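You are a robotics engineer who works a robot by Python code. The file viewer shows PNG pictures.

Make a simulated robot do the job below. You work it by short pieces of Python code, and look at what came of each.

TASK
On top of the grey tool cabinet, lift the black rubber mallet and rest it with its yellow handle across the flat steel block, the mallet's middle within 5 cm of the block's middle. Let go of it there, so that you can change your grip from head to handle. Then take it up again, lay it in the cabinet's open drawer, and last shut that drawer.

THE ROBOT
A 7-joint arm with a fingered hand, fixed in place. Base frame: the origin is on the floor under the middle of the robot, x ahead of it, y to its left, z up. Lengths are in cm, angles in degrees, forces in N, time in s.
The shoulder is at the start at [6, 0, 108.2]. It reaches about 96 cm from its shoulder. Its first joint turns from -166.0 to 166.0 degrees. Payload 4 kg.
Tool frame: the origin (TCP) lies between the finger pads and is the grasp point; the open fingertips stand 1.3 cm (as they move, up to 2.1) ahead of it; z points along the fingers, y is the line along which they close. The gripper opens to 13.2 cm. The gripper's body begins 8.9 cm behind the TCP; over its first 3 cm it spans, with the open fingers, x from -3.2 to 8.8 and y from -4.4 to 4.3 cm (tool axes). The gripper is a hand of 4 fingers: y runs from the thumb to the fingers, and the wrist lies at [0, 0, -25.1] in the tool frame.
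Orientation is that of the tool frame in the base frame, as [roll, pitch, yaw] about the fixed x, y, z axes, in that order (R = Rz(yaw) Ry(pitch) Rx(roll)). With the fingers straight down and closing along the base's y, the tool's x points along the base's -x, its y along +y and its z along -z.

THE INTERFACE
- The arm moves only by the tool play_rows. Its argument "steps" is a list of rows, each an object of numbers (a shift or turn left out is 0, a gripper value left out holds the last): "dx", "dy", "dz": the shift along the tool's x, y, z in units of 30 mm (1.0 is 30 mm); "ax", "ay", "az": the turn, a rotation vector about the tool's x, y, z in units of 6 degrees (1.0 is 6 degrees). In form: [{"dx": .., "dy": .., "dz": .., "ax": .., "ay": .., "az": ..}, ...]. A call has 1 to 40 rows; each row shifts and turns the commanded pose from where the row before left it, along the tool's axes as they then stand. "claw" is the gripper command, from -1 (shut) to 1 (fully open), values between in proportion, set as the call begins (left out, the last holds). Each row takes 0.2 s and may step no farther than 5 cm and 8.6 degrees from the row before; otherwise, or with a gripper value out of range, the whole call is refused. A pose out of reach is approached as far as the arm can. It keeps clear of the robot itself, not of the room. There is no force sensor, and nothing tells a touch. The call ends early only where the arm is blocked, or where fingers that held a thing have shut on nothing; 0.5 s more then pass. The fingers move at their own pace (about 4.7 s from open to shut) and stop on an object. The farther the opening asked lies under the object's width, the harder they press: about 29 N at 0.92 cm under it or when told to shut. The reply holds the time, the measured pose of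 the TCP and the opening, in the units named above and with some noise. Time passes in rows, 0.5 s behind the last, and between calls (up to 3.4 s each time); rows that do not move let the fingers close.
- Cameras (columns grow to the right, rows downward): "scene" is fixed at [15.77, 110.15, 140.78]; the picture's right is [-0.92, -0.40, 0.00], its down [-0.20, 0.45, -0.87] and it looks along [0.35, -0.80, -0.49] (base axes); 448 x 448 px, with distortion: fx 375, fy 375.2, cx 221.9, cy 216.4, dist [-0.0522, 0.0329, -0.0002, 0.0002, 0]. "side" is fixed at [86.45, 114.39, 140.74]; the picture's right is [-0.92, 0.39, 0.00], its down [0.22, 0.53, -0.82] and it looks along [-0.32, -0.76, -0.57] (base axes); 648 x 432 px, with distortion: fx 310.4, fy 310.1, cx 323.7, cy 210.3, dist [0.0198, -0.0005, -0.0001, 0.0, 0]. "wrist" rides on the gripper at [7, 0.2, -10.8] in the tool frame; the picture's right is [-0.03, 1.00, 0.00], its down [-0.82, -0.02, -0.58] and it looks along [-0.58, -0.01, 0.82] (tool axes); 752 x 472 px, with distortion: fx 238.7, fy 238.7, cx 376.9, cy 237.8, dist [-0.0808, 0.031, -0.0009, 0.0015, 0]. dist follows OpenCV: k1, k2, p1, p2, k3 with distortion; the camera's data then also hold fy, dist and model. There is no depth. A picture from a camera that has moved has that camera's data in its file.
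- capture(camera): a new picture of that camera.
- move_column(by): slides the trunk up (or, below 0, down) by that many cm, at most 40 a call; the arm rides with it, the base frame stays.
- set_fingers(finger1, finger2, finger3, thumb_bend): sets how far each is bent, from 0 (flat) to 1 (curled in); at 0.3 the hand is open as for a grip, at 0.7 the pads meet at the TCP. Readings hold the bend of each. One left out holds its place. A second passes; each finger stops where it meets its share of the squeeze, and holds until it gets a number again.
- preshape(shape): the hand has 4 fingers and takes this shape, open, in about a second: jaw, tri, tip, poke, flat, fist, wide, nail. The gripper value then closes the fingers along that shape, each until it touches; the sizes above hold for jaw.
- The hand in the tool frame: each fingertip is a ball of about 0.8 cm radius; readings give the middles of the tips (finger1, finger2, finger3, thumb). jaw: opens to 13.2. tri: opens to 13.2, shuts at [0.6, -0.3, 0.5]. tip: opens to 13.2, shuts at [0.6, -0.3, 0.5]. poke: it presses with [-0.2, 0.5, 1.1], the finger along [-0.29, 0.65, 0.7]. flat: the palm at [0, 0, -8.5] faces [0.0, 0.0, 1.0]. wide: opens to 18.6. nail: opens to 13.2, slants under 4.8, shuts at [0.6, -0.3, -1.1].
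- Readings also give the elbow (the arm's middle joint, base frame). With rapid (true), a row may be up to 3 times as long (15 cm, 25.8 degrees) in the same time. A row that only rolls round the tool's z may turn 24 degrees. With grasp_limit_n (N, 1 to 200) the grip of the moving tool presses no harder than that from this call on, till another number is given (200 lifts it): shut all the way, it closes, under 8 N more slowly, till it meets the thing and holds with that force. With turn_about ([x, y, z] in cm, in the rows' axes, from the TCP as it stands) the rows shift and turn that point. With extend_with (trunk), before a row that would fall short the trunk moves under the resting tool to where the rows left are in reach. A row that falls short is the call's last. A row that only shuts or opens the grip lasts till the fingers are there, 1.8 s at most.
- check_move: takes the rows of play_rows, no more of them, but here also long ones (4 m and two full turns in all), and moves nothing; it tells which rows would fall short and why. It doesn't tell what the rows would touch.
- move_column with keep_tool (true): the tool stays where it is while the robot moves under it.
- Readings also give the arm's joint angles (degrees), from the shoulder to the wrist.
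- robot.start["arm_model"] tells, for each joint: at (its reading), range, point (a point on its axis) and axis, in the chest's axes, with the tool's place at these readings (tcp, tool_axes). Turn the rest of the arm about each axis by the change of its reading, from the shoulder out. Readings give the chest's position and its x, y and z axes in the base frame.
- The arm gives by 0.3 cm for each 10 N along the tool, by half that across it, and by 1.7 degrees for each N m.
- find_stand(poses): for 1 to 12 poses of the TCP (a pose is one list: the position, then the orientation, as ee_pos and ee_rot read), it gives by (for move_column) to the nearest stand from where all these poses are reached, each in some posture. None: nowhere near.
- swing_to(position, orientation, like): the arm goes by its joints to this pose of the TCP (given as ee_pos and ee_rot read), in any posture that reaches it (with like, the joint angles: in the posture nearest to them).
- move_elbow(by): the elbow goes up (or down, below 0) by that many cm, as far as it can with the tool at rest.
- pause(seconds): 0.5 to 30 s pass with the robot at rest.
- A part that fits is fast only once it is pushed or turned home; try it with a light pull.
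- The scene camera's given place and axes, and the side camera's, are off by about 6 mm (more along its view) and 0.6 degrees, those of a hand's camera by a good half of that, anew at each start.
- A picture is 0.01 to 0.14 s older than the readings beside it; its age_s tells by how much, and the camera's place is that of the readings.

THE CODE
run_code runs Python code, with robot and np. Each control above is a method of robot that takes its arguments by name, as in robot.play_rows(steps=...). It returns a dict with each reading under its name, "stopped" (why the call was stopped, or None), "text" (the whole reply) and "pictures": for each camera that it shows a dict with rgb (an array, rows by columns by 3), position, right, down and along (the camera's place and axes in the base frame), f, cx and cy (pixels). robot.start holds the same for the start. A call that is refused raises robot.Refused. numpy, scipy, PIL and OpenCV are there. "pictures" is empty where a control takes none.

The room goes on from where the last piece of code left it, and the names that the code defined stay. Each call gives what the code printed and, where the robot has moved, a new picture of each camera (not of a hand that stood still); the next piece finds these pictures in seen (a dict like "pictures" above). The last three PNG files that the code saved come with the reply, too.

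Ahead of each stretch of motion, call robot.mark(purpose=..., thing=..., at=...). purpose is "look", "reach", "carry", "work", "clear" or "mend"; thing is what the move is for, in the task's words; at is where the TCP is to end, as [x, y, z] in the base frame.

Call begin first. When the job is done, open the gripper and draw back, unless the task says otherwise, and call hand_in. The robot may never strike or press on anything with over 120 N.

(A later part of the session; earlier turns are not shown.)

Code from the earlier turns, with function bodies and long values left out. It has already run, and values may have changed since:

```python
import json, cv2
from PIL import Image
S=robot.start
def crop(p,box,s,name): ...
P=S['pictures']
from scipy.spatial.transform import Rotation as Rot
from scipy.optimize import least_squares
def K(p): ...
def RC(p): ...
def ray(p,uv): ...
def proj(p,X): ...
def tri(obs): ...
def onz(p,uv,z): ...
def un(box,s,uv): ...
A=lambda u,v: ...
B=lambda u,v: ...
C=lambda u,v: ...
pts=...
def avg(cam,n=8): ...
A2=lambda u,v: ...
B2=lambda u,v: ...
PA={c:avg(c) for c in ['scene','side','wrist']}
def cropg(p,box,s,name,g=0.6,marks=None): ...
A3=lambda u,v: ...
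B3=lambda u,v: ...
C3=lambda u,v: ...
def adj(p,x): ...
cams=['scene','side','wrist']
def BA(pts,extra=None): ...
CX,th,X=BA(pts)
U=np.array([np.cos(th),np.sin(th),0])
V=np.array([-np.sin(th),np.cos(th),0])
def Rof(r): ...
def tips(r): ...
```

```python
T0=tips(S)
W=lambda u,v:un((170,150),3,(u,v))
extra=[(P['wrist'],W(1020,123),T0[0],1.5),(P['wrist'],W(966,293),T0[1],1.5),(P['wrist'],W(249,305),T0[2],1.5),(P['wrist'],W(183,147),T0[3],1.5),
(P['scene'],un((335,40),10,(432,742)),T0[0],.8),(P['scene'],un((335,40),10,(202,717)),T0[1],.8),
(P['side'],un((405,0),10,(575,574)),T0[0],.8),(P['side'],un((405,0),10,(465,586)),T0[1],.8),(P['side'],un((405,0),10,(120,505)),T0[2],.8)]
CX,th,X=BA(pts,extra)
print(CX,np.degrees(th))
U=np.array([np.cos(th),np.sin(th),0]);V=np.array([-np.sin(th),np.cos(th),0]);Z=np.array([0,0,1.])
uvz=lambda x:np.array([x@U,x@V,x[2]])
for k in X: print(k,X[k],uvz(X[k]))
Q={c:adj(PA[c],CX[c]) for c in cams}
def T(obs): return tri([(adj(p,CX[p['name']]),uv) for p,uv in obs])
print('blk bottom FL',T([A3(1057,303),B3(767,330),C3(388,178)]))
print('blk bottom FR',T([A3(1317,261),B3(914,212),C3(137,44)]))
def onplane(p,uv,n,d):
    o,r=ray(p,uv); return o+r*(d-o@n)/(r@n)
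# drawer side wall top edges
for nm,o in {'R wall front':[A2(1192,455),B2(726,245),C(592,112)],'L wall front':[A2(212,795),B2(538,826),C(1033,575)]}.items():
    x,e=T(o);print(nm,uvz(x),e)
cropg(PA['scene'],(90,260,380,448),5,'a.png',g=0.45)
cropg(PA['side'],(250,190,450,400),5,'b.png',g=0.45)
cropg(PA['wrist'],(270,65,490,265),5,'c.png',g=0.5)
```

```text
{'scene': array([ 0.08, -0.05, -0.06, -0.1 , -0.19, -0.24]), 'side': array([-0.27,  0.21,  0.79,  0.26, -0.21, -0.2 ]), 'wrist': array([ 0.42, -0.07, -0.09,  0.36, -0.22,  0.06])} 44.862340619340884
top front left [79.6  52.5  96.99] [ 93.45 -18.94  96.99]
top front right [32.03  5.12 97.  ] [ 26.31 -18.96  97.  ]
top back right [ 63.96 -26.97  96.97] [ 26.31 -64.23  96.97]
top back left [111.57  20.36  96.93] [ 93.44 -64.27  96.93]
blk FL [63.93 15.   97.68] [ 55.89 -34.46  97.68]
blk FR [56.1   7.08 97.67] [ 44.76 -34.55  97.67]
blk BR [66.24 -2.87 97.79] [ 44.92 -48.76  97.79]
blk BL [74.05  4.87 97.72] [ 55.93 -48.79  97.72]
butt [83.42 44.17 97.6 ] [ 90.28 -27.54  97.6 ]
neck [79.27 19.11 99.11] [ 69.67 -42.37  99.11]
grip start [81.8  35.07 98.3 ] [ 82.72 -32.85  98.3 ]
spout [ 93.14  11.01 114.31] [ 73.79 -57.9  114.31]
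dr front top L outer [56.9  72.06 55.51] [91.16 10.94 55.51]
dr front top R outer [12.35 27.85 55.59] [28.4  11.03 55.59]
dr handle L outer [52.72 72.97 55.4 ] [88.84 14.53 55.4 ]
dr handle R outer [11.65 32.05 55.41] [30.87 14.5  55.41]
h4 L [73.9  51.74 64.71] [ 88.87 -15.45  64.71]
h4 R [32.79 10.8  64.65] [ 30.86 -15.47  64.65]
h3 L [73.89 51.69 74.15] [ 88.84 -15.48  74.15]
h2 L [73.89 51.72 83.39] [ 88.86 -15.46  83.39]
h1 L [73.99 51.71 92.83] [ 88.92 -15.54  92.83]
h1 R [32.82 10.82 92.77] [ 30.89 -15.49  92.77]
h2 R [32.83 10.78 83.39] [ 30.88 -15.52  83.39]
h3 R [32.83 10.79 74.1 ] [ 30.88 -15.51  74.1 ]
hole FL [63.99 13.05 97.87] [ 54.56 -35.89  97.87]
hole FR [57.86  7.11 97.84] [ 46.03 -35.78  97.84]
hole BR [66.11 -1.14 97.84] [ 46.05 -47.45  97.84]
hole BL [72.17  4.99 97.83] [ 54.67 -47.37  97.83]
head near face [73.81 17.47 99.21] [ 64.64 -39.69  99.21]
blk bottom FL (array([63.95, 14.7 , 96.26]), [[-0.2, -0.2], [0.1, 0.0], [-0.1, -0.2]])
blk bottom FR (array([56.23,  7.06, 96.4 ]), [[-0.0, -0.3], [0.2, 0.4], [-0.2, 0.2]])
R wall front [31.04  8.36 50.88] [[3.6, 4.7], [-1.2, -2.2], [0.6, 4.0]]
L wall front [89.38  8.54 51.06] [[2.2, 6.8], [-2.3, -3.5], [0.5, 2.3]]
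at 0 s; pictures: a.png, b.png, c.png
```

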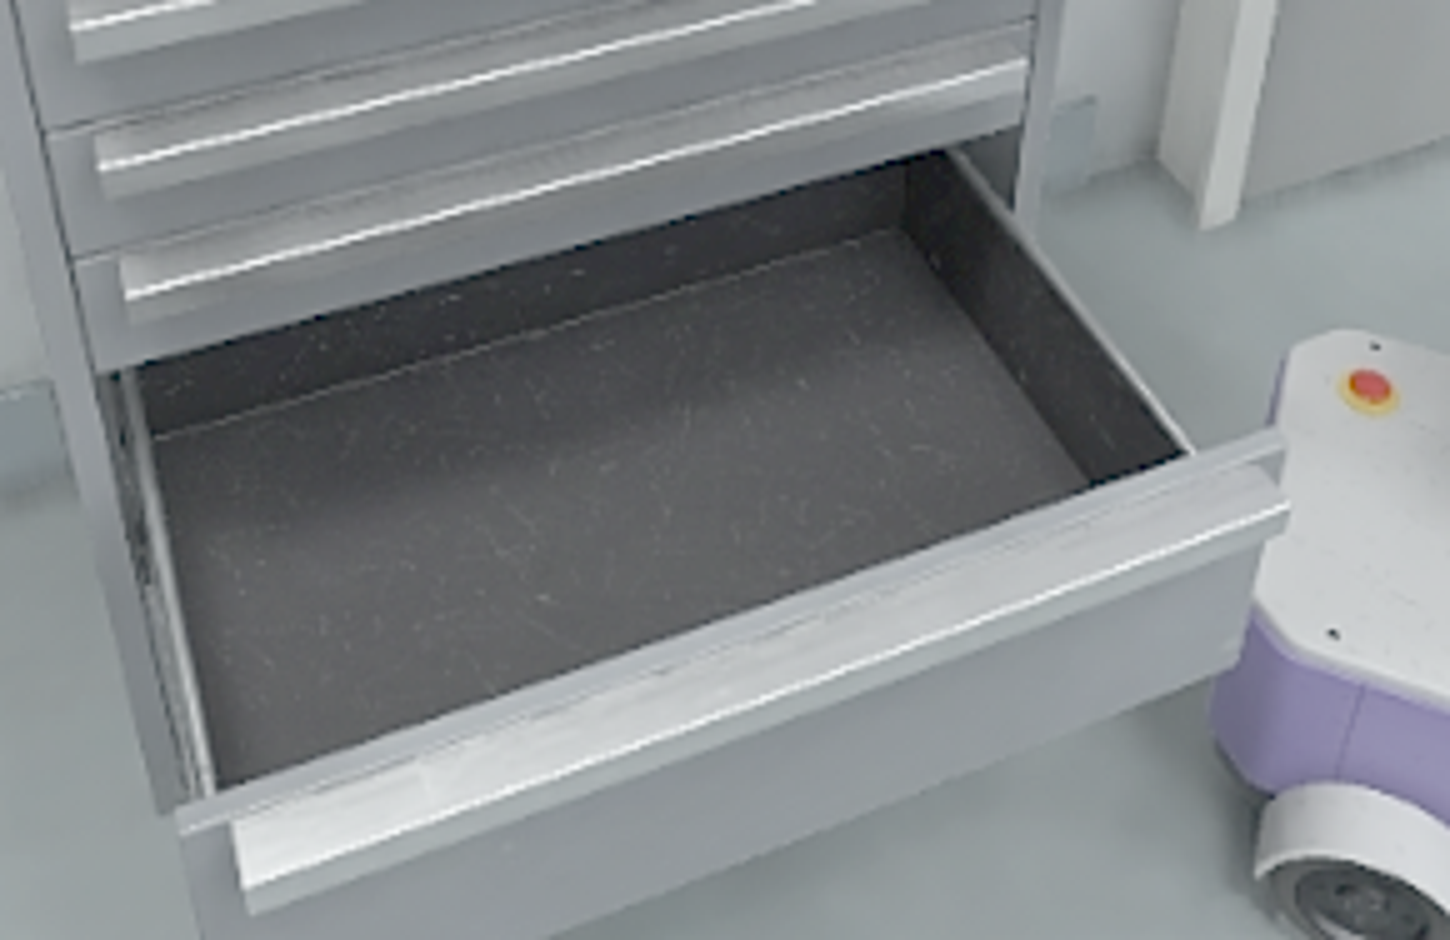

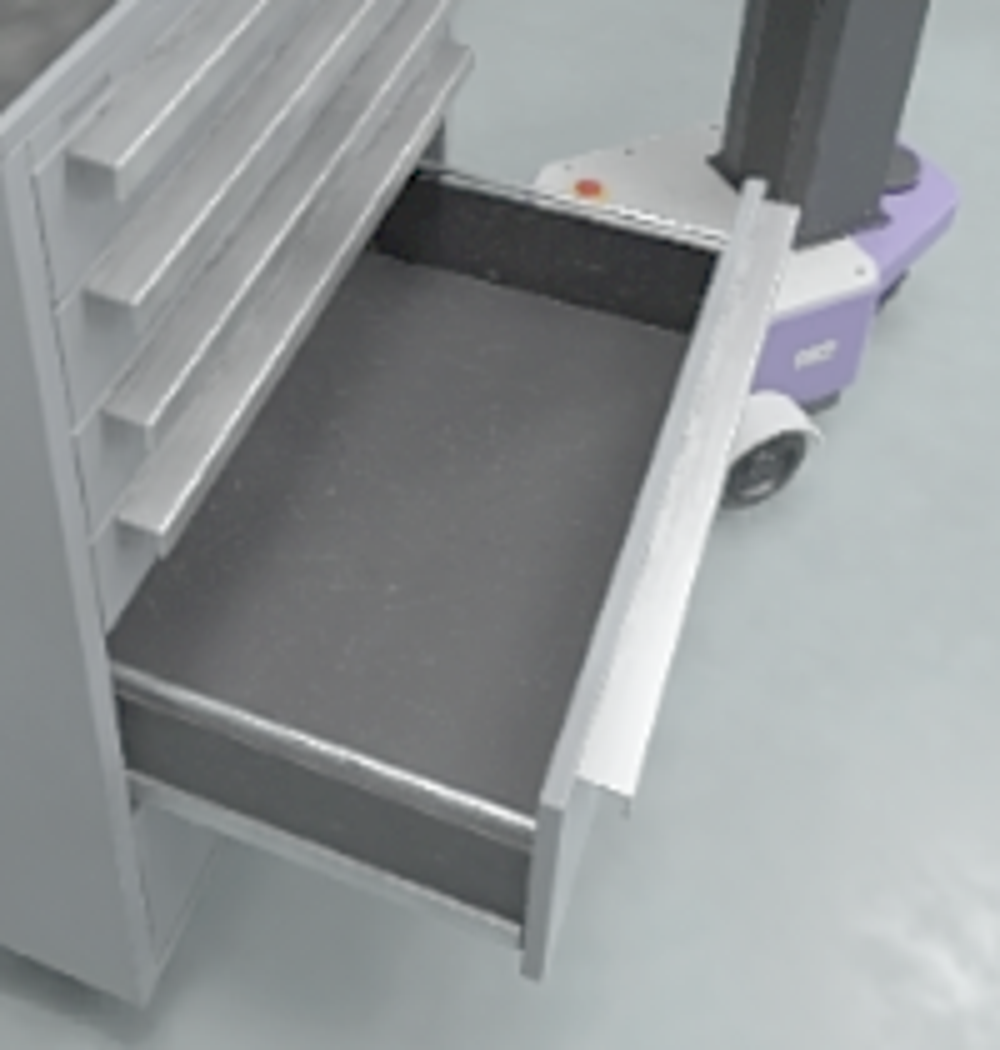

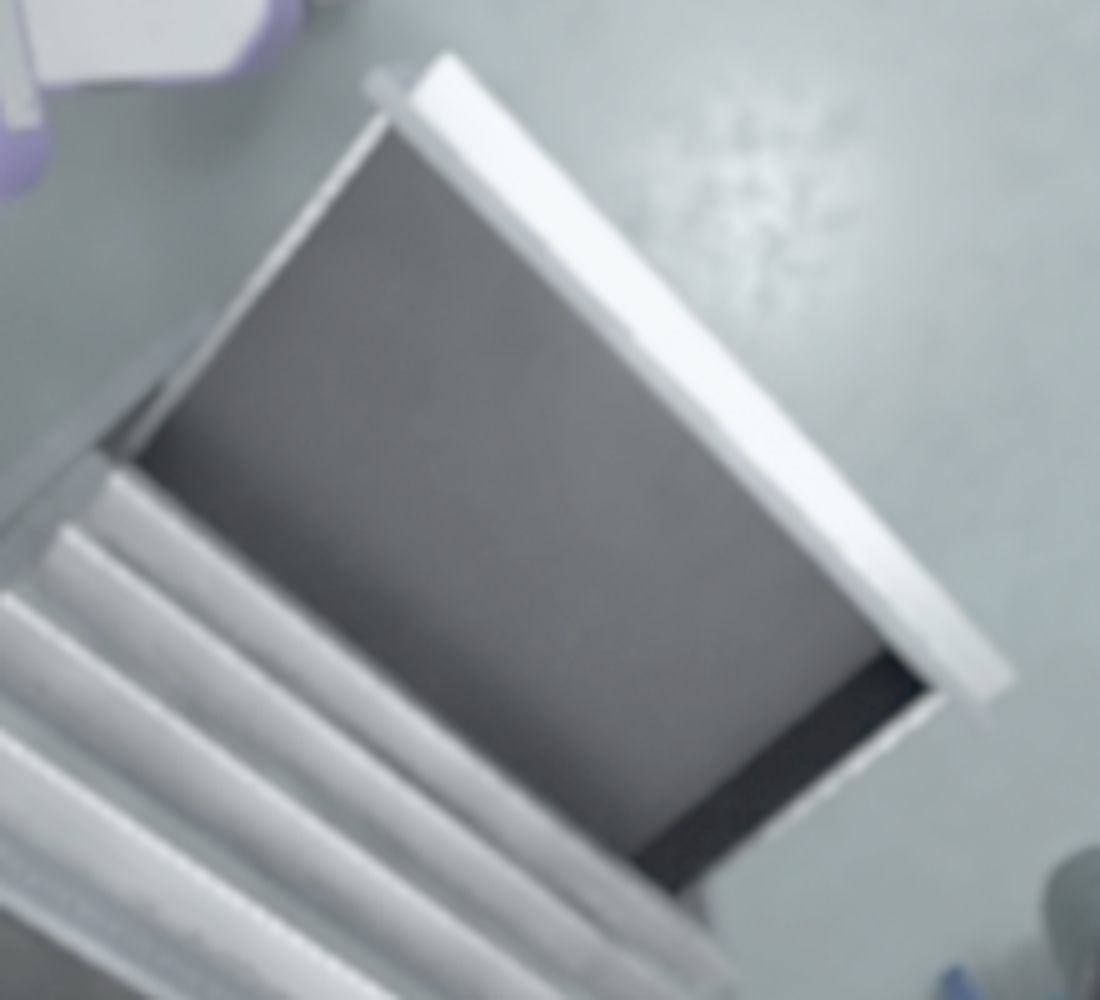

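```python
C4=lambda u,v:(P['wrist'],un((270,65),5,(u,v)))
def lineV(obs):
    Am=[];b=[]
    for p,uv in obs:
        o,d=ray(adj(p,CX[p['name']]),uv); n=np.cross(d,V); n/=np.linalg.norm(n)
        Am.append([n@U,n[2]]);b.append(n@o)
    x=np.linalg.lstsq(np.array(Am),np.array(b),rcond=None)[0]; return x,np.array(Am)@x-b
print('R wall top',lineV([A2(1192,455),A2(955,155),B2(726,245),B2(420,168),C4(388,115),C4(133,450)]))
print('L wall top',lineV([A2(212,795),A2(130,372),B2(538,826),B2(115,668),C4(940,693),C4(680,895)]))
print('R floor',lineV([A2(905,228),A2(1093,485),B2(372,251),B2(688,335)]))
for o in [A2(905,228),A2(1093,485),B2(372,251),B2(688,335)]:
    print([uvz(onplane(Q[o[0]['name']],o[1],U,u)) for u in (31,31.5)])
for o in [C4(887,650),C4(633,860)]:
    print([uvz(onplane(Q[o[0]['name']],o[1],U,u)) for u in (88.7,88.2)])
x,e=T([A2(541,598),B2(393,589)]);print('speck',uvz(x),e)
print('front bottom',uvz(onplane(Q['side'],B2(541,980)[1],V,11)),uvz(onplane(Q['scene'],A2(1238,662)[1],V,11)))
print('lip bottom',uvz(onplane(Q['side'],B2(629,815)[1],V,14.5)),uvz(onplane(Q['scene'],A2(251,915)[1],V,14.5)),uvz(onplane(Q['scene'],A2(1286,528)[1],V,14.5)))
print('front inner',uvz(onz(Q['side'],B2(541,803)[1],55.55)))
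# mallet model
def circle(c,a,r,n=40):
    a=a/np.linalg.norm(a); e1=np.cross(a,Z);e1/=np.linalg.norm(e1);e2=np.cross(a,e1)
    t=np.linspace(0,2*np.pi,n,endpoint=False); return c+r*(np.outer(np.cos(t),e1)+np.outer(np.sin(t),e2))
hd=X['butt']-X['neck'];print(np.linalg.norm(hd),np.degrees(np.arctan2(hd[1],hd[0])),np.degrees(np.arcsin(hd[2]/np.linalg.norm(hd))));hd/=np.linalg.norm(hd)
def mallet(H,hd,r=2.8,L=10.2):
    ax=np.cross(hd,Z);ax/=np.linalg.norm(ax)
    return np.vstack([circle(H+ax*s*L/2,ax,r) for s in(-1,1)]+[circle(H+hd*d,hd,rr,16) for d,rr in((2.8,1.2),(17,1.45),(19,1.45),(28,1.6))]+[H+hd*29.3])
H0=X['neck']-hd*2.7;print(H0)
M=mallet(H0,hd)
cropg(PA['scene'],(70,135,245,215),8,'a.png',marks=proj(Q['scene'],M))
cropg(PA['side'],(195,115,300,215),10,'b.png',marks=proj(Q['side'],M))
cropg(PA['wrist'],(245,285,440,395),7,'c.png',marks=proj(Q['wrist'],M))
```

```text
R wall top (array([30.01, 49.24]), array([ 0.06,  0.18, -0.19,  0.03,  0.  , -0.1 ]))
L wall top (array([89.36, 49.38]), array([-0.23, -0.17,  0.14,  0.1 ,  0.07,  0.16]))
R floor (array([29.99, 37.17]), array([-0.03,  0.03,  0.02, -0.02]))
[array([ 31.  , -28.74,  38.89]), array([ 31.5 , -27.91,  39.77])]
[array([31.  , -1.89, 39.  ]), array([31.5 , -1.3 , 39.88])]
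[array([ 31.  , -25.16,  38.13]), array([ 31.5 , -24.96,  38.59])]
[array([31.  ,  6.96, 38.07]), array([31.5 ,  7.02, 38.53])]
[array([88.7 ,  6.91, 39.13]), array([88.2 ,  7.01, 40.02])]
[array([ 88.7 , -24.64,  39.56]), array([ 88.2 , -24.25,  40.45])]
speck [67.68 -8.5  37.25] [[0.0, -0.1], [0.0, 0.0]]
front bottom [91.27 11.   35.92] [28.09 11.   35.52]
lip bottom [88.57 14.5  52.92] [88.89 14.5  53.12] [30.76 14.5  53.42]
front inner [91.37  9.79 55.55]
25.43933512207393 80.60483382834126 -3.4062113585190352
[78.83 16.46 99.27]
at 0 s; pictures: a.png, b.png, c.png
```

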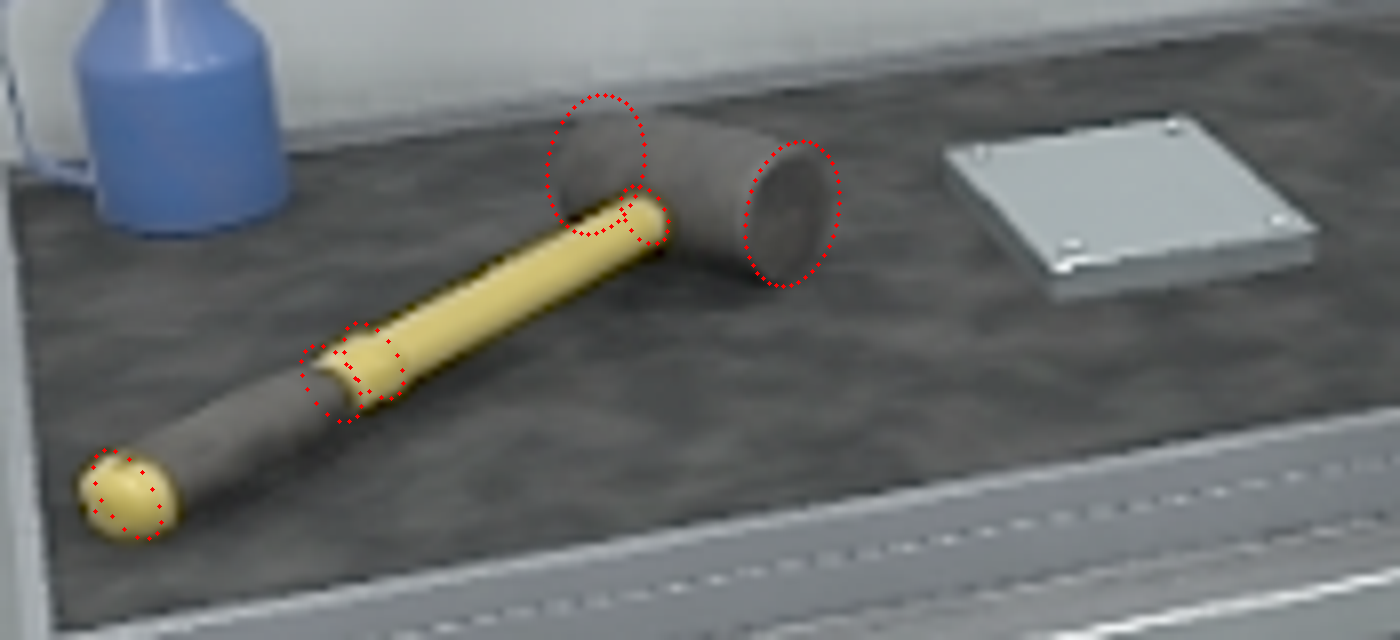

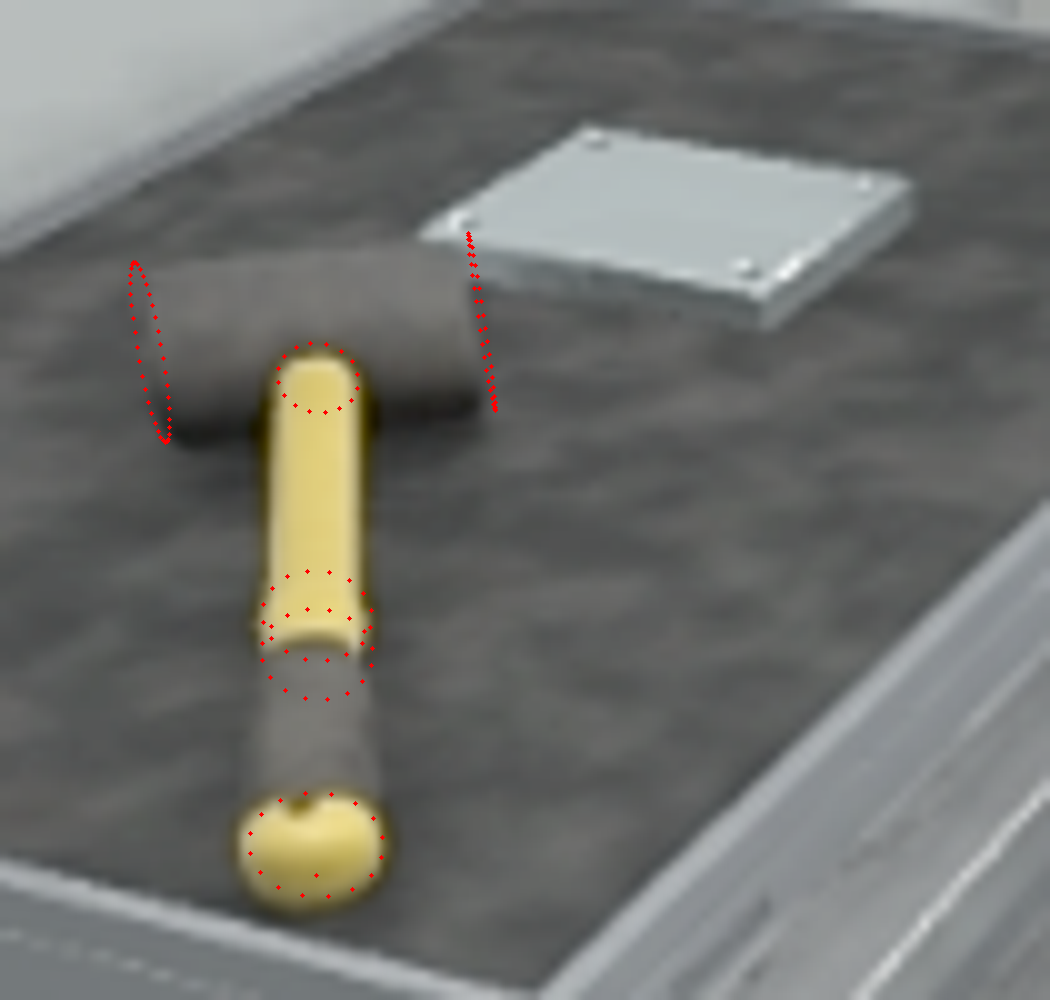

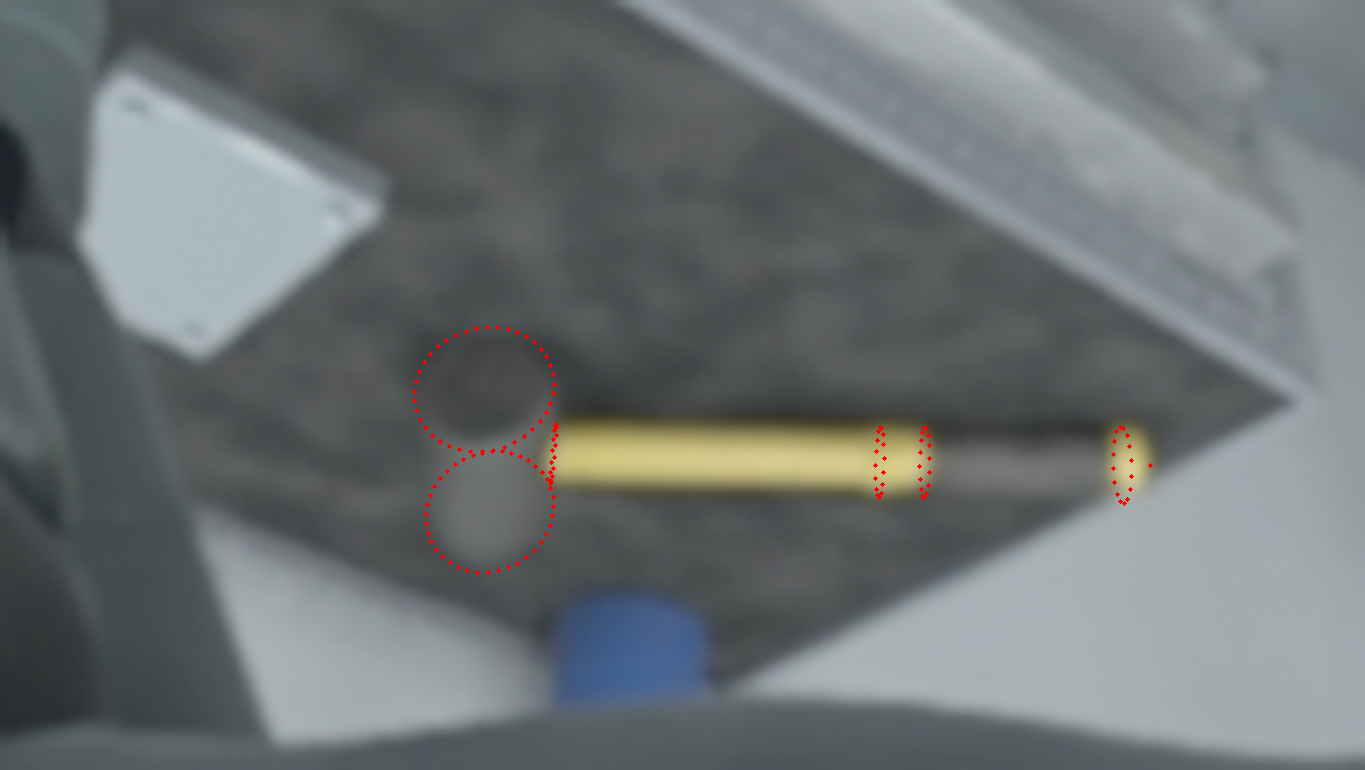

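```python
from scipy.spatial.transform import Slerp
from scipy.interpolate import CubicSpline
def xyz(u,v,z): return U*u+V*v+Z*z
def az(d): return np.array([np.cos(np.radians(d)),np.sin(np.radians(d)),0])
def Rtool(azx,beta=0,alpha=0):
    x=az(azx); z=-Z; y=np.cross(z,x); R=np.array([x,y,z]).T
    return R@Rot.from_euler('y',beta,degrees=True).as_matrix()@Rot.from_euler('x',-alpha,degrees=True).as_matrix()
def eul(R): return Rot.from_matrix(R).as_euler('xyz',degrees=True)
def rows_from(p0,R0,poses):
    rows=[];p,R=np.array(p0,float),R0
    for p1,R1 in poses:
        d=R.T@(p1-p)/3; a=np.degrees(Rot.from_matrix(R.T@R1).as_rotvec())/6
        rows.append(dict(zip(['dx','dy','dz','ax','ay','az'],[float(round(v,4)) for v in np.r_[d,a]]))); p,R=p1,R1
    return rows
def bez(cp,t):
    cp=[np.array(c,float) for c in cp]
    while len(cp)>1: cp=[(1-t)*a+t*b for a,b in zip(cp,cp[1:])]
    return cp[0]
def prof(n,ramp=4):
    v=np.array([min(1,(i+1)/(ramp+.5),(n-i)/(ramp+.5)) for i in range(n)]); return np.cumsum(v)/v.sum()
def path(cp,R0,R1,n,ramp=4,rot=(0,1)):
    ts=np.linspace(0,1,400); pp=np.array([bez(cp,t) for t in ts]); L=np.r_[0,np.cumsum(np.linalg.norm(np.diff(pp,axis=0),axis=1))]
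    sl=Slerp([0,1],Rot.from_matrix([R0,R1])); out=[]
    for s in prof(n,ramp):
        t=np.interp(s*L[-1],L,ts); q=np.clip((s-rot[0])/(rot[1]-rot[0]),0,1)
        if rot!=(0,1): q=q*q*(3-2*q)
        out.append((bez(cp,t),sl(q).as_matrix()))
    return out
def stat(rows):
    a=np.array([[r[k] for k in ['dx','dy','dz','ax','ay','az']] for r in rows]); return len(rows),(np.linalg.norm(a[:,:3],axis=1)*3).max(),(np.linalg.norm(a[:,3:],axis=1)*6).max()
H0=np.array([78.72,16.55,99.0])
for be,al in [(40,3),(40,4),(40,5),(35,5),(35,6),(30,7)]:
    Rg=Rtool(80.6,be,al); pg=H0-1.0*Rg[:,2]; w=pg-25.1*Rg[:,2]
    pre=pg-9*Rg[:,2]
    ps=path([S['ee_pos'],pre-10*Rg[:,2]+np.array([-6,3,0]),pre],Rof(S),Rg,22)+path([pre,pg],Rg,Rg,6,2)
    rows=rows_from(S['ee_pos'],Rof(S),ps)
    print(be,al,Rg[:,2],w,np.linalg.norm(w-[6,0,108.3]),stat(rows)); print(robot.check_move(steps=rows)['text'])
print(robot.check_move(steps=rows))
print('bench leg',onz(Q['wrist'],(460,260),0))
for uv in [(556,218),(750,100)]: print([onz(Q['wrist'],uv,z) for z in (15,25)])
for uv in [(570,345),(750,283)]: print([onz(Q['wrist'],uv,z) for z in (80,90)])
```

```text
40 3 [ 0.16  0.62 -0.76] [ 74.64   0.24 118.97] 69.4603347108369 (28, np.float64(3.6946277566217676), np.float64(5.749994246953643))
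every row is in reach
fingertips at the last pose, as now bent (base frame): [[86.0, 16.2, 100.8], [85.6, 13.4, 98.5], [71.1, 16.3, 97.9], [71.5, 19.1, 100.2]]
40 4 [ 0.17  0.62 -0.76] [ 74.19   0.34 118.95] 69.0171040067564 (28, np.float64(3.685326552695161), np.float64(5.768567940139043))
every row is in reach
fingertips at the last pose, as now bent (base frame): [[86.0, 16.1, 101.0], [85.6, 13.4, 98.7], [71.1, 16.4, 97.9], [71.6, 19.2, 100.2]]
40 5 [ 0.19  0.62 -0.76] [ 73.75   0.43 118.92] 68.57448757149662 (28, np.float64(3.676128169691584), np.float64(5.787594806134928))
every row is in reach
fingertips at the last pose, as now bent (base frame): [[86.0, 16.0, 101.0], [85.6, 13.3, 98.7], [71.1, 16.5, 97.8], [71.6, 19.2, 100.1]]
35 5 [ 0.18  0.55 -0.82] [ 74.04   2.21 120.3 ] 69.12516297976737 (28, np.float64(3.6564147809021885), np.float64(5.706335289833572))
every row is in reach
fingertips at the last pose, as now bent (base frame): [[86.0, 16.2, 100.9], [85.5, 13.3, 98.9], [71.1, 16.4, 97.8], [71.6, 19.3, 99.9]]
35 6 [ 0.2   0.55 -0.81] [ 73.6    2.31 120.26] 68.68592455077057 (28, np.float64(3.647106416050949), np.float64(5.724190248410686))
every row is in reach
fingertips at the last pose, as now bent (base frame): [[86.0, 16.1, 101.1], [85.5, 13.2, 99.0], [71.2, 16.5, 97.8], [71.6, 19.4, 99.8]]
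30 7 [ 0.2   0.47 -0.86] [ 73.47   4.29 121.43] 68.86688897539165 (28, np.float64(3.619186347785922), np.float64(5.6653895858978665))
every row is in reach
fingertips at the last pose, as now bent (base frame): [[86.0, 16.3, 101.1], [85.5, 13.2, 99.3], [71.1, 16.4, 97.8], [71.6, 19.5, 99.6]]
{'stopped': None, 'text': 'every row is in reach\nfingertips at the last pose, as now bent (base frame): [[86.0, 16.3, 101.1], [85.5, 13.2, 99.3], [71.1, 16.4, 97.8], [71.6, 19.5, 99.6]]', 'every row is in reach': '', 'fingertips at the last pose, as now bent (base frame)': [[86.0, 16.3, 101.1], [85.5, 13.2, 99.3], [71.1, 16.4, 97.8], [71.6, 19.5, 99.6]], 'pictures': {}}
bench leg [131.42  97.92   0.  ]
[array([ 86.16, 145.49,  15.  ]), array([ 80.02, 136.57,  25.  ])]
[array([ 27.71, 201.63,  15.  ]), array([ 26.36, 188.12,  25.  ])]
[array([115.63, 124.47,  80.  ]), array([ 97.33, 109.08,  90.  ])]
[array([ 74.4 , 163.51,  80.  ]), array([ 63.33, 141.27,  90.  ])]
at 0 s; pictures: scene, wrist, side
```

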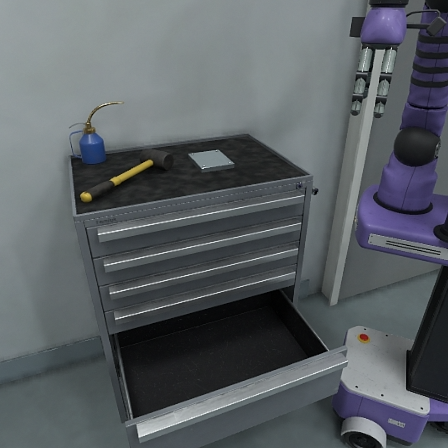

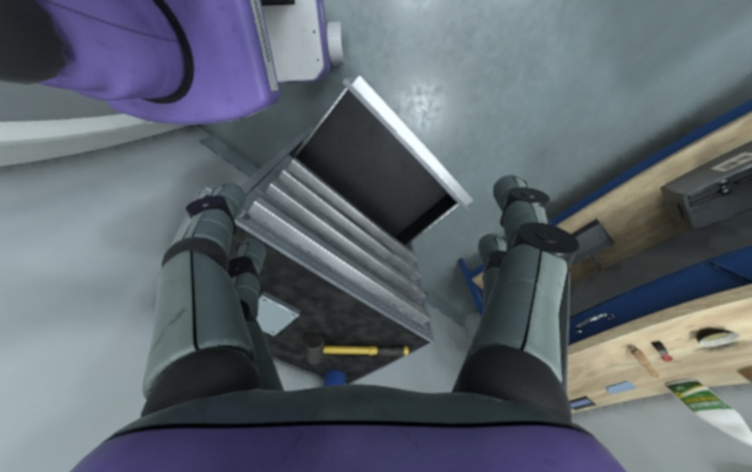

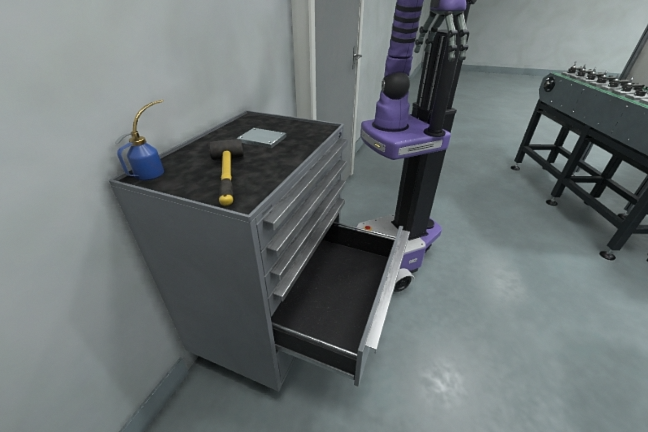

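```python
print('wall foot',[uvz(onz(Q['side'],uv,0)) for uv in [(152,432),(196,366)]],[uvz(onz(Q['scene'],uv,0)) for uv in [(0,384),(104,360)]])
for nm,o in {'plat':[(P['scene'],(369,238)),(P['side'],(399,151)),(P['wrist'],(274,90))]}.items(): print(nm,T(o))
Rg=Rtool(80.6,40,4.5); pg=H0-1.0*Rg[:,2]; pre=pg-6.5*Rg[:,2]
ps=path([S['ee_pos'],pre+np.array([-14,1,9]),pre],Rof(S),Rg,22)
for p,R in ps: 
    w=p-25.1*R[:,2]; print(p,uvz(w),round(np.linalg.norm(w-[6,0,108.3]),1))
rows=rows_from(S['ee_pos'],Rof(S),ps);print(stat(rows),robot.check_move(steps=rows)['text'])
cropg(PA['side'],(330,60,480,300),5,'a.png')
```

```text
wall foot [array([119.95, -60.81,   0.  ]), array([ 93.23, -62.88,   0.  ])] [array([140.7 , -63.88,   0.  ]), array([ 97.06, -60.78,   0.  ])]
plat (array([13.08, 18.37, 87.46]), [[-0.1, -0.4], [-0.5, -0.0], [0.8, -1.4]])
[ 19.14  35.9  125.94] [ 38.79  11.71 151.03] 57.2
[ 20.55  35.18 125.54] [ 39.16   9.73 150.63] 56.6
[ 22.66  34.09 124.95] [ 39.69   6.78 150.01] 55.8
[ 25.48  32.65 124.15] [ 40.35   2.87 149.14] 55.0
[ 28.65  31.05 123.24] [ 41.01  -1.48 148.1 ] 54.2
[ 31.83  29.46 122.31] [ 41.61  -5.76 146.99] 53.8
[ 35.01  27.9  121.35] [ 42.14  -9.98 145.83] 53.6
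[ 38.19  26.35 120.38] [ 42.62 -14.11 144.6 ] 53.7
[ 41.38  24.84 119.38] [ 43.05 -18.15 143.31] 54.1
[ 44.58  23.35 118.36] [ 43.45 -22.09 141.96] 54.7
[ 47.78  21.89 117.31] [ 43.82 -25.92 140.55] 55.5
[ 50.98  20.47 116.22] [ 44.18 -29.63 139.07] 56.4
[ 54.2   19.09 115.09] [ 44.55 -33.21 137.54] 57.6
[ 57.41  17.77 113.92] [ 44.93 -36.65 135.94] 58.9
[ 60.63  16.5  112.7 ] [ 45.34 -39.95 134.27] 60.3
[ 63.86  15.31 111.41] [ 45.81 -43.09 132.52] 61.8
[ 67.08  14.22 110.04] [ 46.35 -46.05 130.69] 63.4
[ 70.3   13.26 108.57] [ 47.   -48.8  128.75] 65.1
[ 73.15  12.55 107.15] [ 47.69 -51.05 126.92] 66.5
[ 75.27  12.15 105.99] [ 48.3  -52.58 125.46] 67.6
[ 76.67  11.97 105.16] [ 48.77 -53.5  124.43] 68.3
[ 77.35  11.9  104.73] [ 49.02 -53.92 123.9 ] 68.7
(22, np.float64(3.6708111555894565), np.float64(5.778277283066295)) every row is in reach
fingertips at the last pose, as now bent (base frame): [[84.9, 12.1, 106.0], [84.4, 9.3, 103.7], [70.0, 12.4, 102.8], [70.4, 15.2, 105.1]]
at 0 s; pictures: scene, wrist, side, a.png
```

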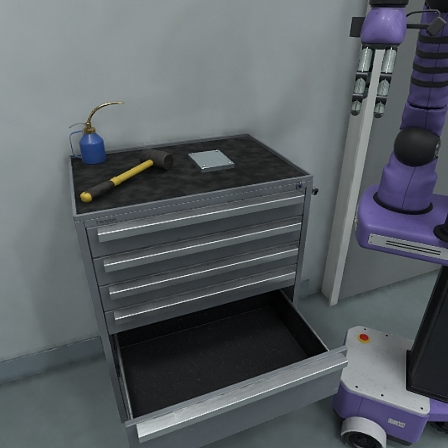

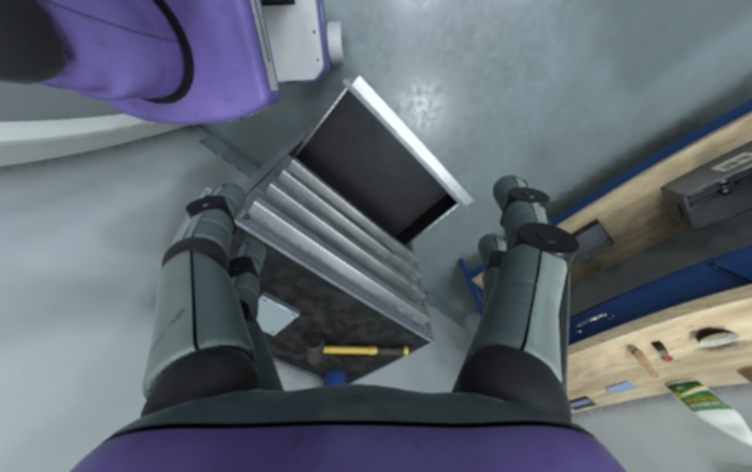

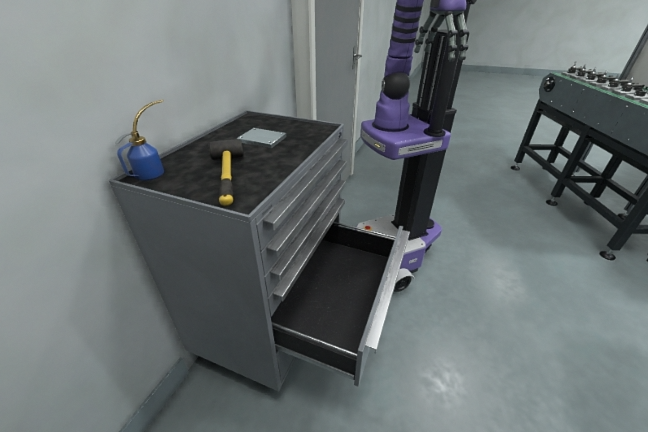

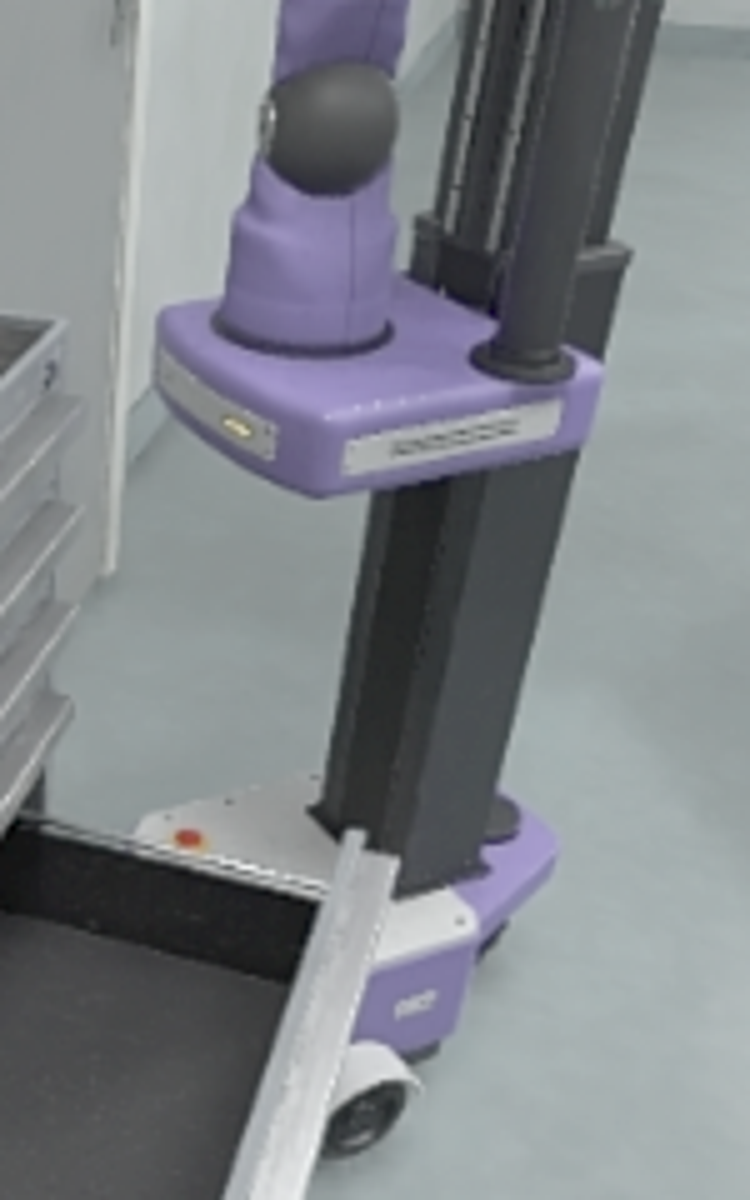

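```python
robot.mark(purpose='reach',thing='black rubber mallet (head)',at=[float(v) for v in pg.round(1)])
r=robot.play_rows(steps=rows,claw=1)
print(r['text']);print(pre,eul(Rg))
def look(n=4):
    out={}
    for c in cams:
        p=avg(c,n);p['name']=c;out[c]=p
    return out,{c:adj(out[c],CX[c]) for c in cams}
P1,Q1=look()
M=mallet(H0,hd,2.65,9.8)
cropg(P1['wrist'],(170,0,590,400),3,'a.png',marks=proj(Q1['wrist'],np.vstack([M,tips(r)]+[X[k] for k in X if k[:3] in('blk','hol')])))
```

```text
time: 5.0
ee_pos: [77.37, 11.95, 104.68]
ee_rot: [175.8, -39.9, 80.9]
finger_gap: 13.2
shape: jaw
bend: [0.3, 0.3, 0.3, 0.3]
fingertips: [[1.79, 7.43, 0.55], [-1.82, 7.38, 0.55], [-1.77, -7.46, 0.53], [1.82, -7.41, 0.51]]
joint angles: [-4.6, 61.2, -26.7, 36.4, 63.5, 83.4, -4.2]
elbow: [39.68, 1.24, 123.0]
joints allow a turn about the tool's z of: [170.0, -170.0]
trunk travel left (down, up): [-52.7, 6.3]
chest position: [0.02, 0.02, 108.23]
chest axes: [[1.0, 0.0001, -0.0002], [-0.0001, 1.0, 0.0], [0.0002, 0.0, 1.0]]
[ 77.35  11.9  104.73] [175.5 -40.   80.6]
at 5 s; pictures: scene, wrist, side, a.png
```

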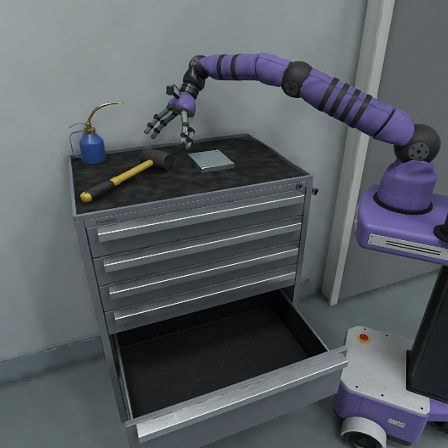

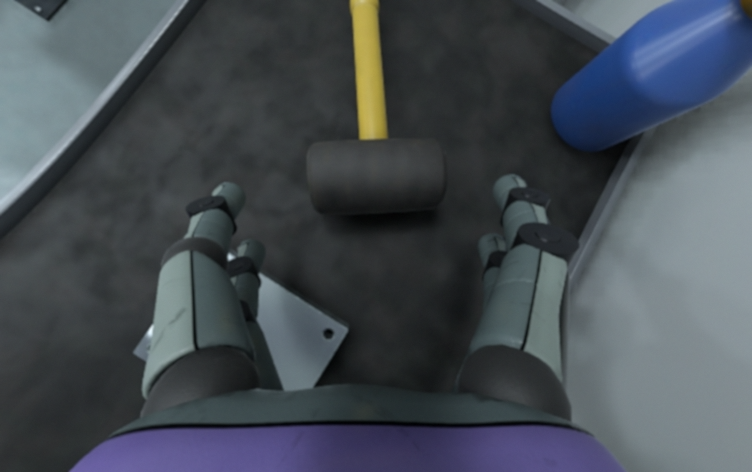

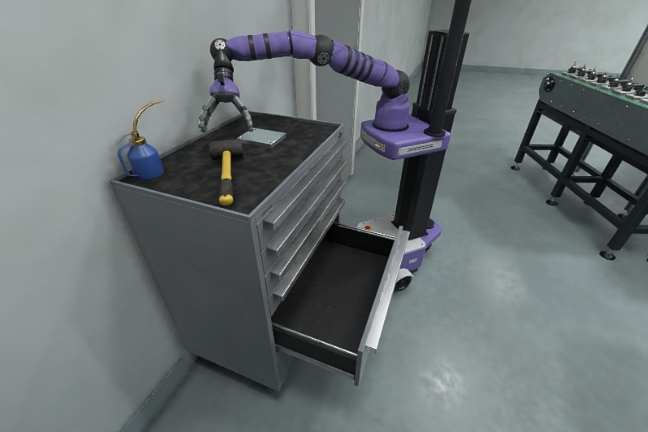

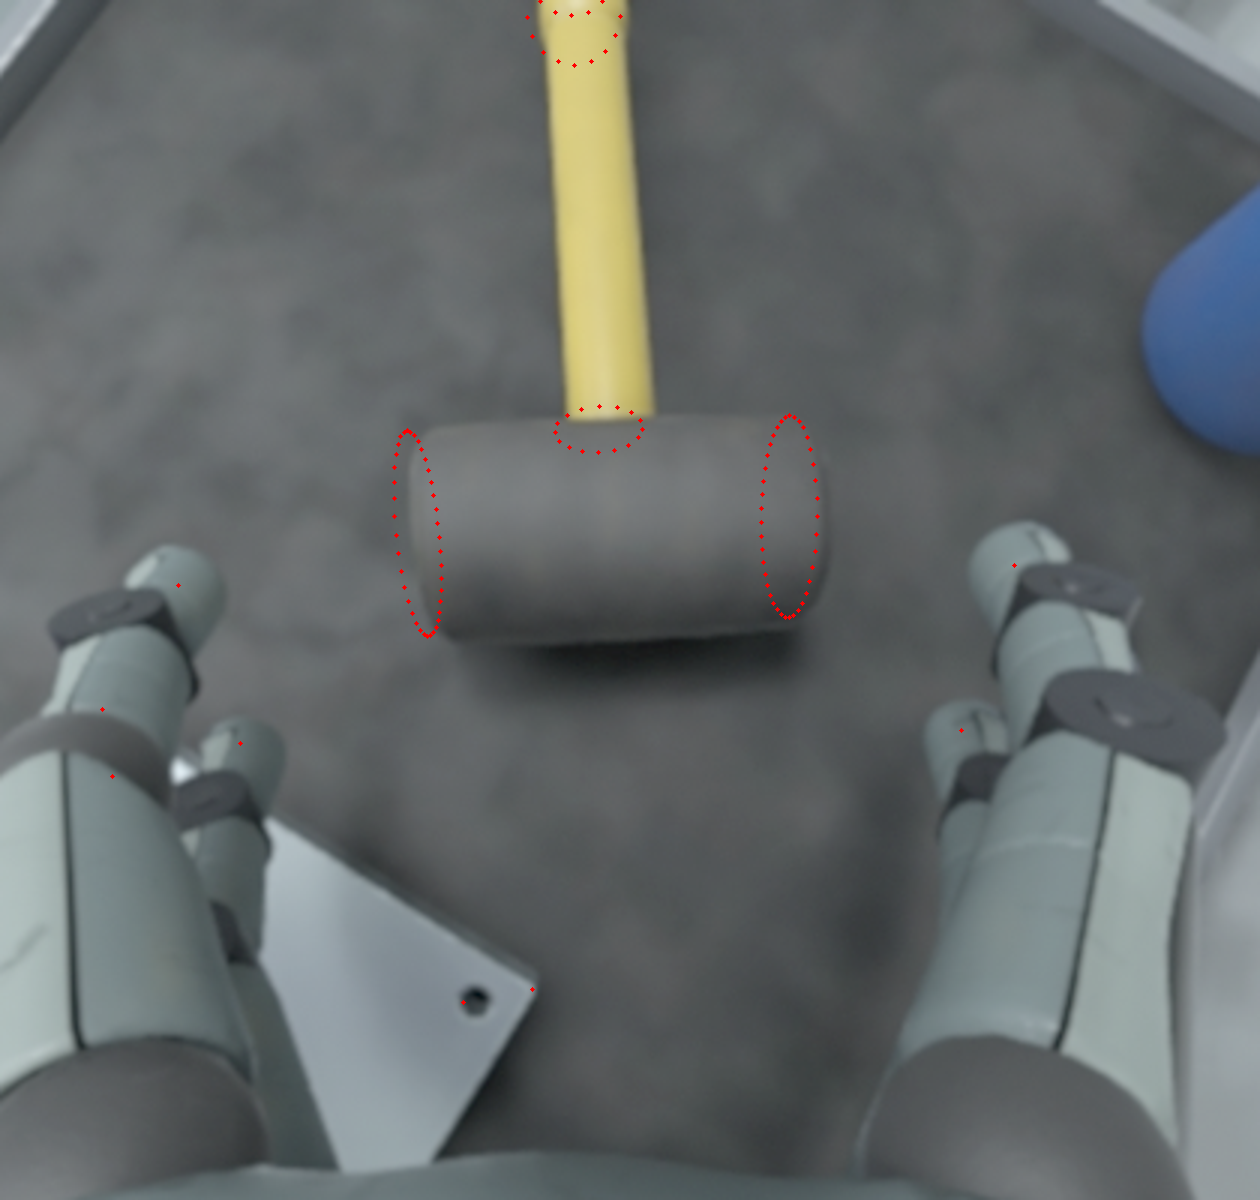

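```python
D1=lambda u,v:(P1['wrist'],un((170,0),3,(u,v)))
pts['hole BL'].append(D1(476,1000)); pts['blk BL'].append(D1(540,986))
CX,th,X=BA(pts,extra)
U=np.array([np.cos(th),np.sin(th),0]);V=np.array([-np.sin(th),np.cos(th),0])
print(CX,np.degrees(th))
for k in X: print(k,X[k],uvz(X[k]))
Q1={c:adj(P1[c],CX[c]) for c in cams};Q={c:adj(PA[c],CX[c]) for c in cams}
Hc,e=T([D1(618,528),B3(316,342),A3(695,192)]);print(Hc,e)
M=np.vstack([mallet(Hc,hd,2.65,9.6),tips(r)])
cropg(P1['scene'],(120,100,245,200),10,'a.png',marks=proj(Q1['scene'],M))
cropg(P1['side'],(185,95,300,185),10,'b.png',marks=proj(Q1['side'],M))
cropg(P1['wrist'],(170,0,590,400),3,'c.png',marks=proj(Q1['wrist'],M))
```

```text
{'scene': array([ 0.08, -0.  , -0.31, -0.07, -0.12, -0.21]), 'side': array([-0.31,  0.36,  0.44,  0.29, -0.16, -0.15]), 'wrist': array([ 0.4 , -0.07, -0.11,  0.36, -0.27,  0.1 ])} 44.920661710585144
top front left [79.83 52.61 96.88] [ 93.68 -19.12  96.88]
top front right [32.14  5.03 96.88] [ 26.31 -19.13  96.88]
top back right [ 64.22 -27.14  96.85] [ 26.31 -64.56  96.85]
top back left [111.95  20.4   96.81] [ 93.68 -64.6   96.81]
blk FL [64.14 14.97 97.56] [ 55.99 -34.69  97.56]
blk FR [56.29  7.02 97.55] [ 44.81 -34.78  97.55]
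blk BR [66.48 -2.95 97.67] [ 44.99 -49.03  97.67]
blk BL [74.27  4.85 97.61] [ 56.02 -49.01  97.61]
butt [83.67 44.26 97.49] [ 90.5  -27.74  97.49]
neck [79.54 19.11 99.  ] [ 69.81 -42.63  99.  ]
grip start [82.06 35.12 98.19] [ 82.9  -33.07  98.19]
spout [ 93.47  11.   114.25] [ 73.95 -58.21 114.25]
dr front top L outer [57.02 72.24 55.25] [91.38 10.89 55.25]
dr front top R outer [12.36 27.83 55.33] [28.41 10.98 55.33]
dr handle L outer [52.82 73.14 55.13] [89.05 14.49 55.13]
dr handle R outer [11.66 32.04 55.15] [30.88 14.45 55.15]
h4 L [74.1  51.86 64.47] [ 89.09 -15.61  64.47]
h4 R [32.89 10.74 64.41] [ 30.87 -15.63  64.41]
h3 L [74.1  51.81 73.96] [ 89.05 -15.64  73.96]
h2 L [74.09 51.83 83.23] [ 89.07 -15.62  83.23]
h1 L [74.19 51.82 92.7 ] [ 89.13 -15.69  92.7 ]
h1 R [32.92 10.75 92.64] [ 30.9  -15.64  92.64]
h2 R [32.94 10.71 83.22] [ 30.89 -15.67  83.22]
h3 R [32.93 10.72 73.9 ] [ 30.89 -15.66  73.9 ]
hole FL [64.21 13.   97.74] [ 54.65 -36.13  97.74]
hole FR [58.07  7.04 97.71] [ 46.09 -36.02  97.71]
hole BR [66.35 -1.24 97.71] [ 46.11 -47.73  97.71]
hole BL [72.49  4.89 97.67] [ 54.78 -47.72  97.67]
head near face [74.05 17.45 99.09] [ 64.76 -39.93  99.09]
[79.09 16.4  99.  ] [[0.5, 0.3], [0.3, -0.1], [-0.2, 0.0]]
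at 5 s; pictures: a.png, b.png, c.png
```

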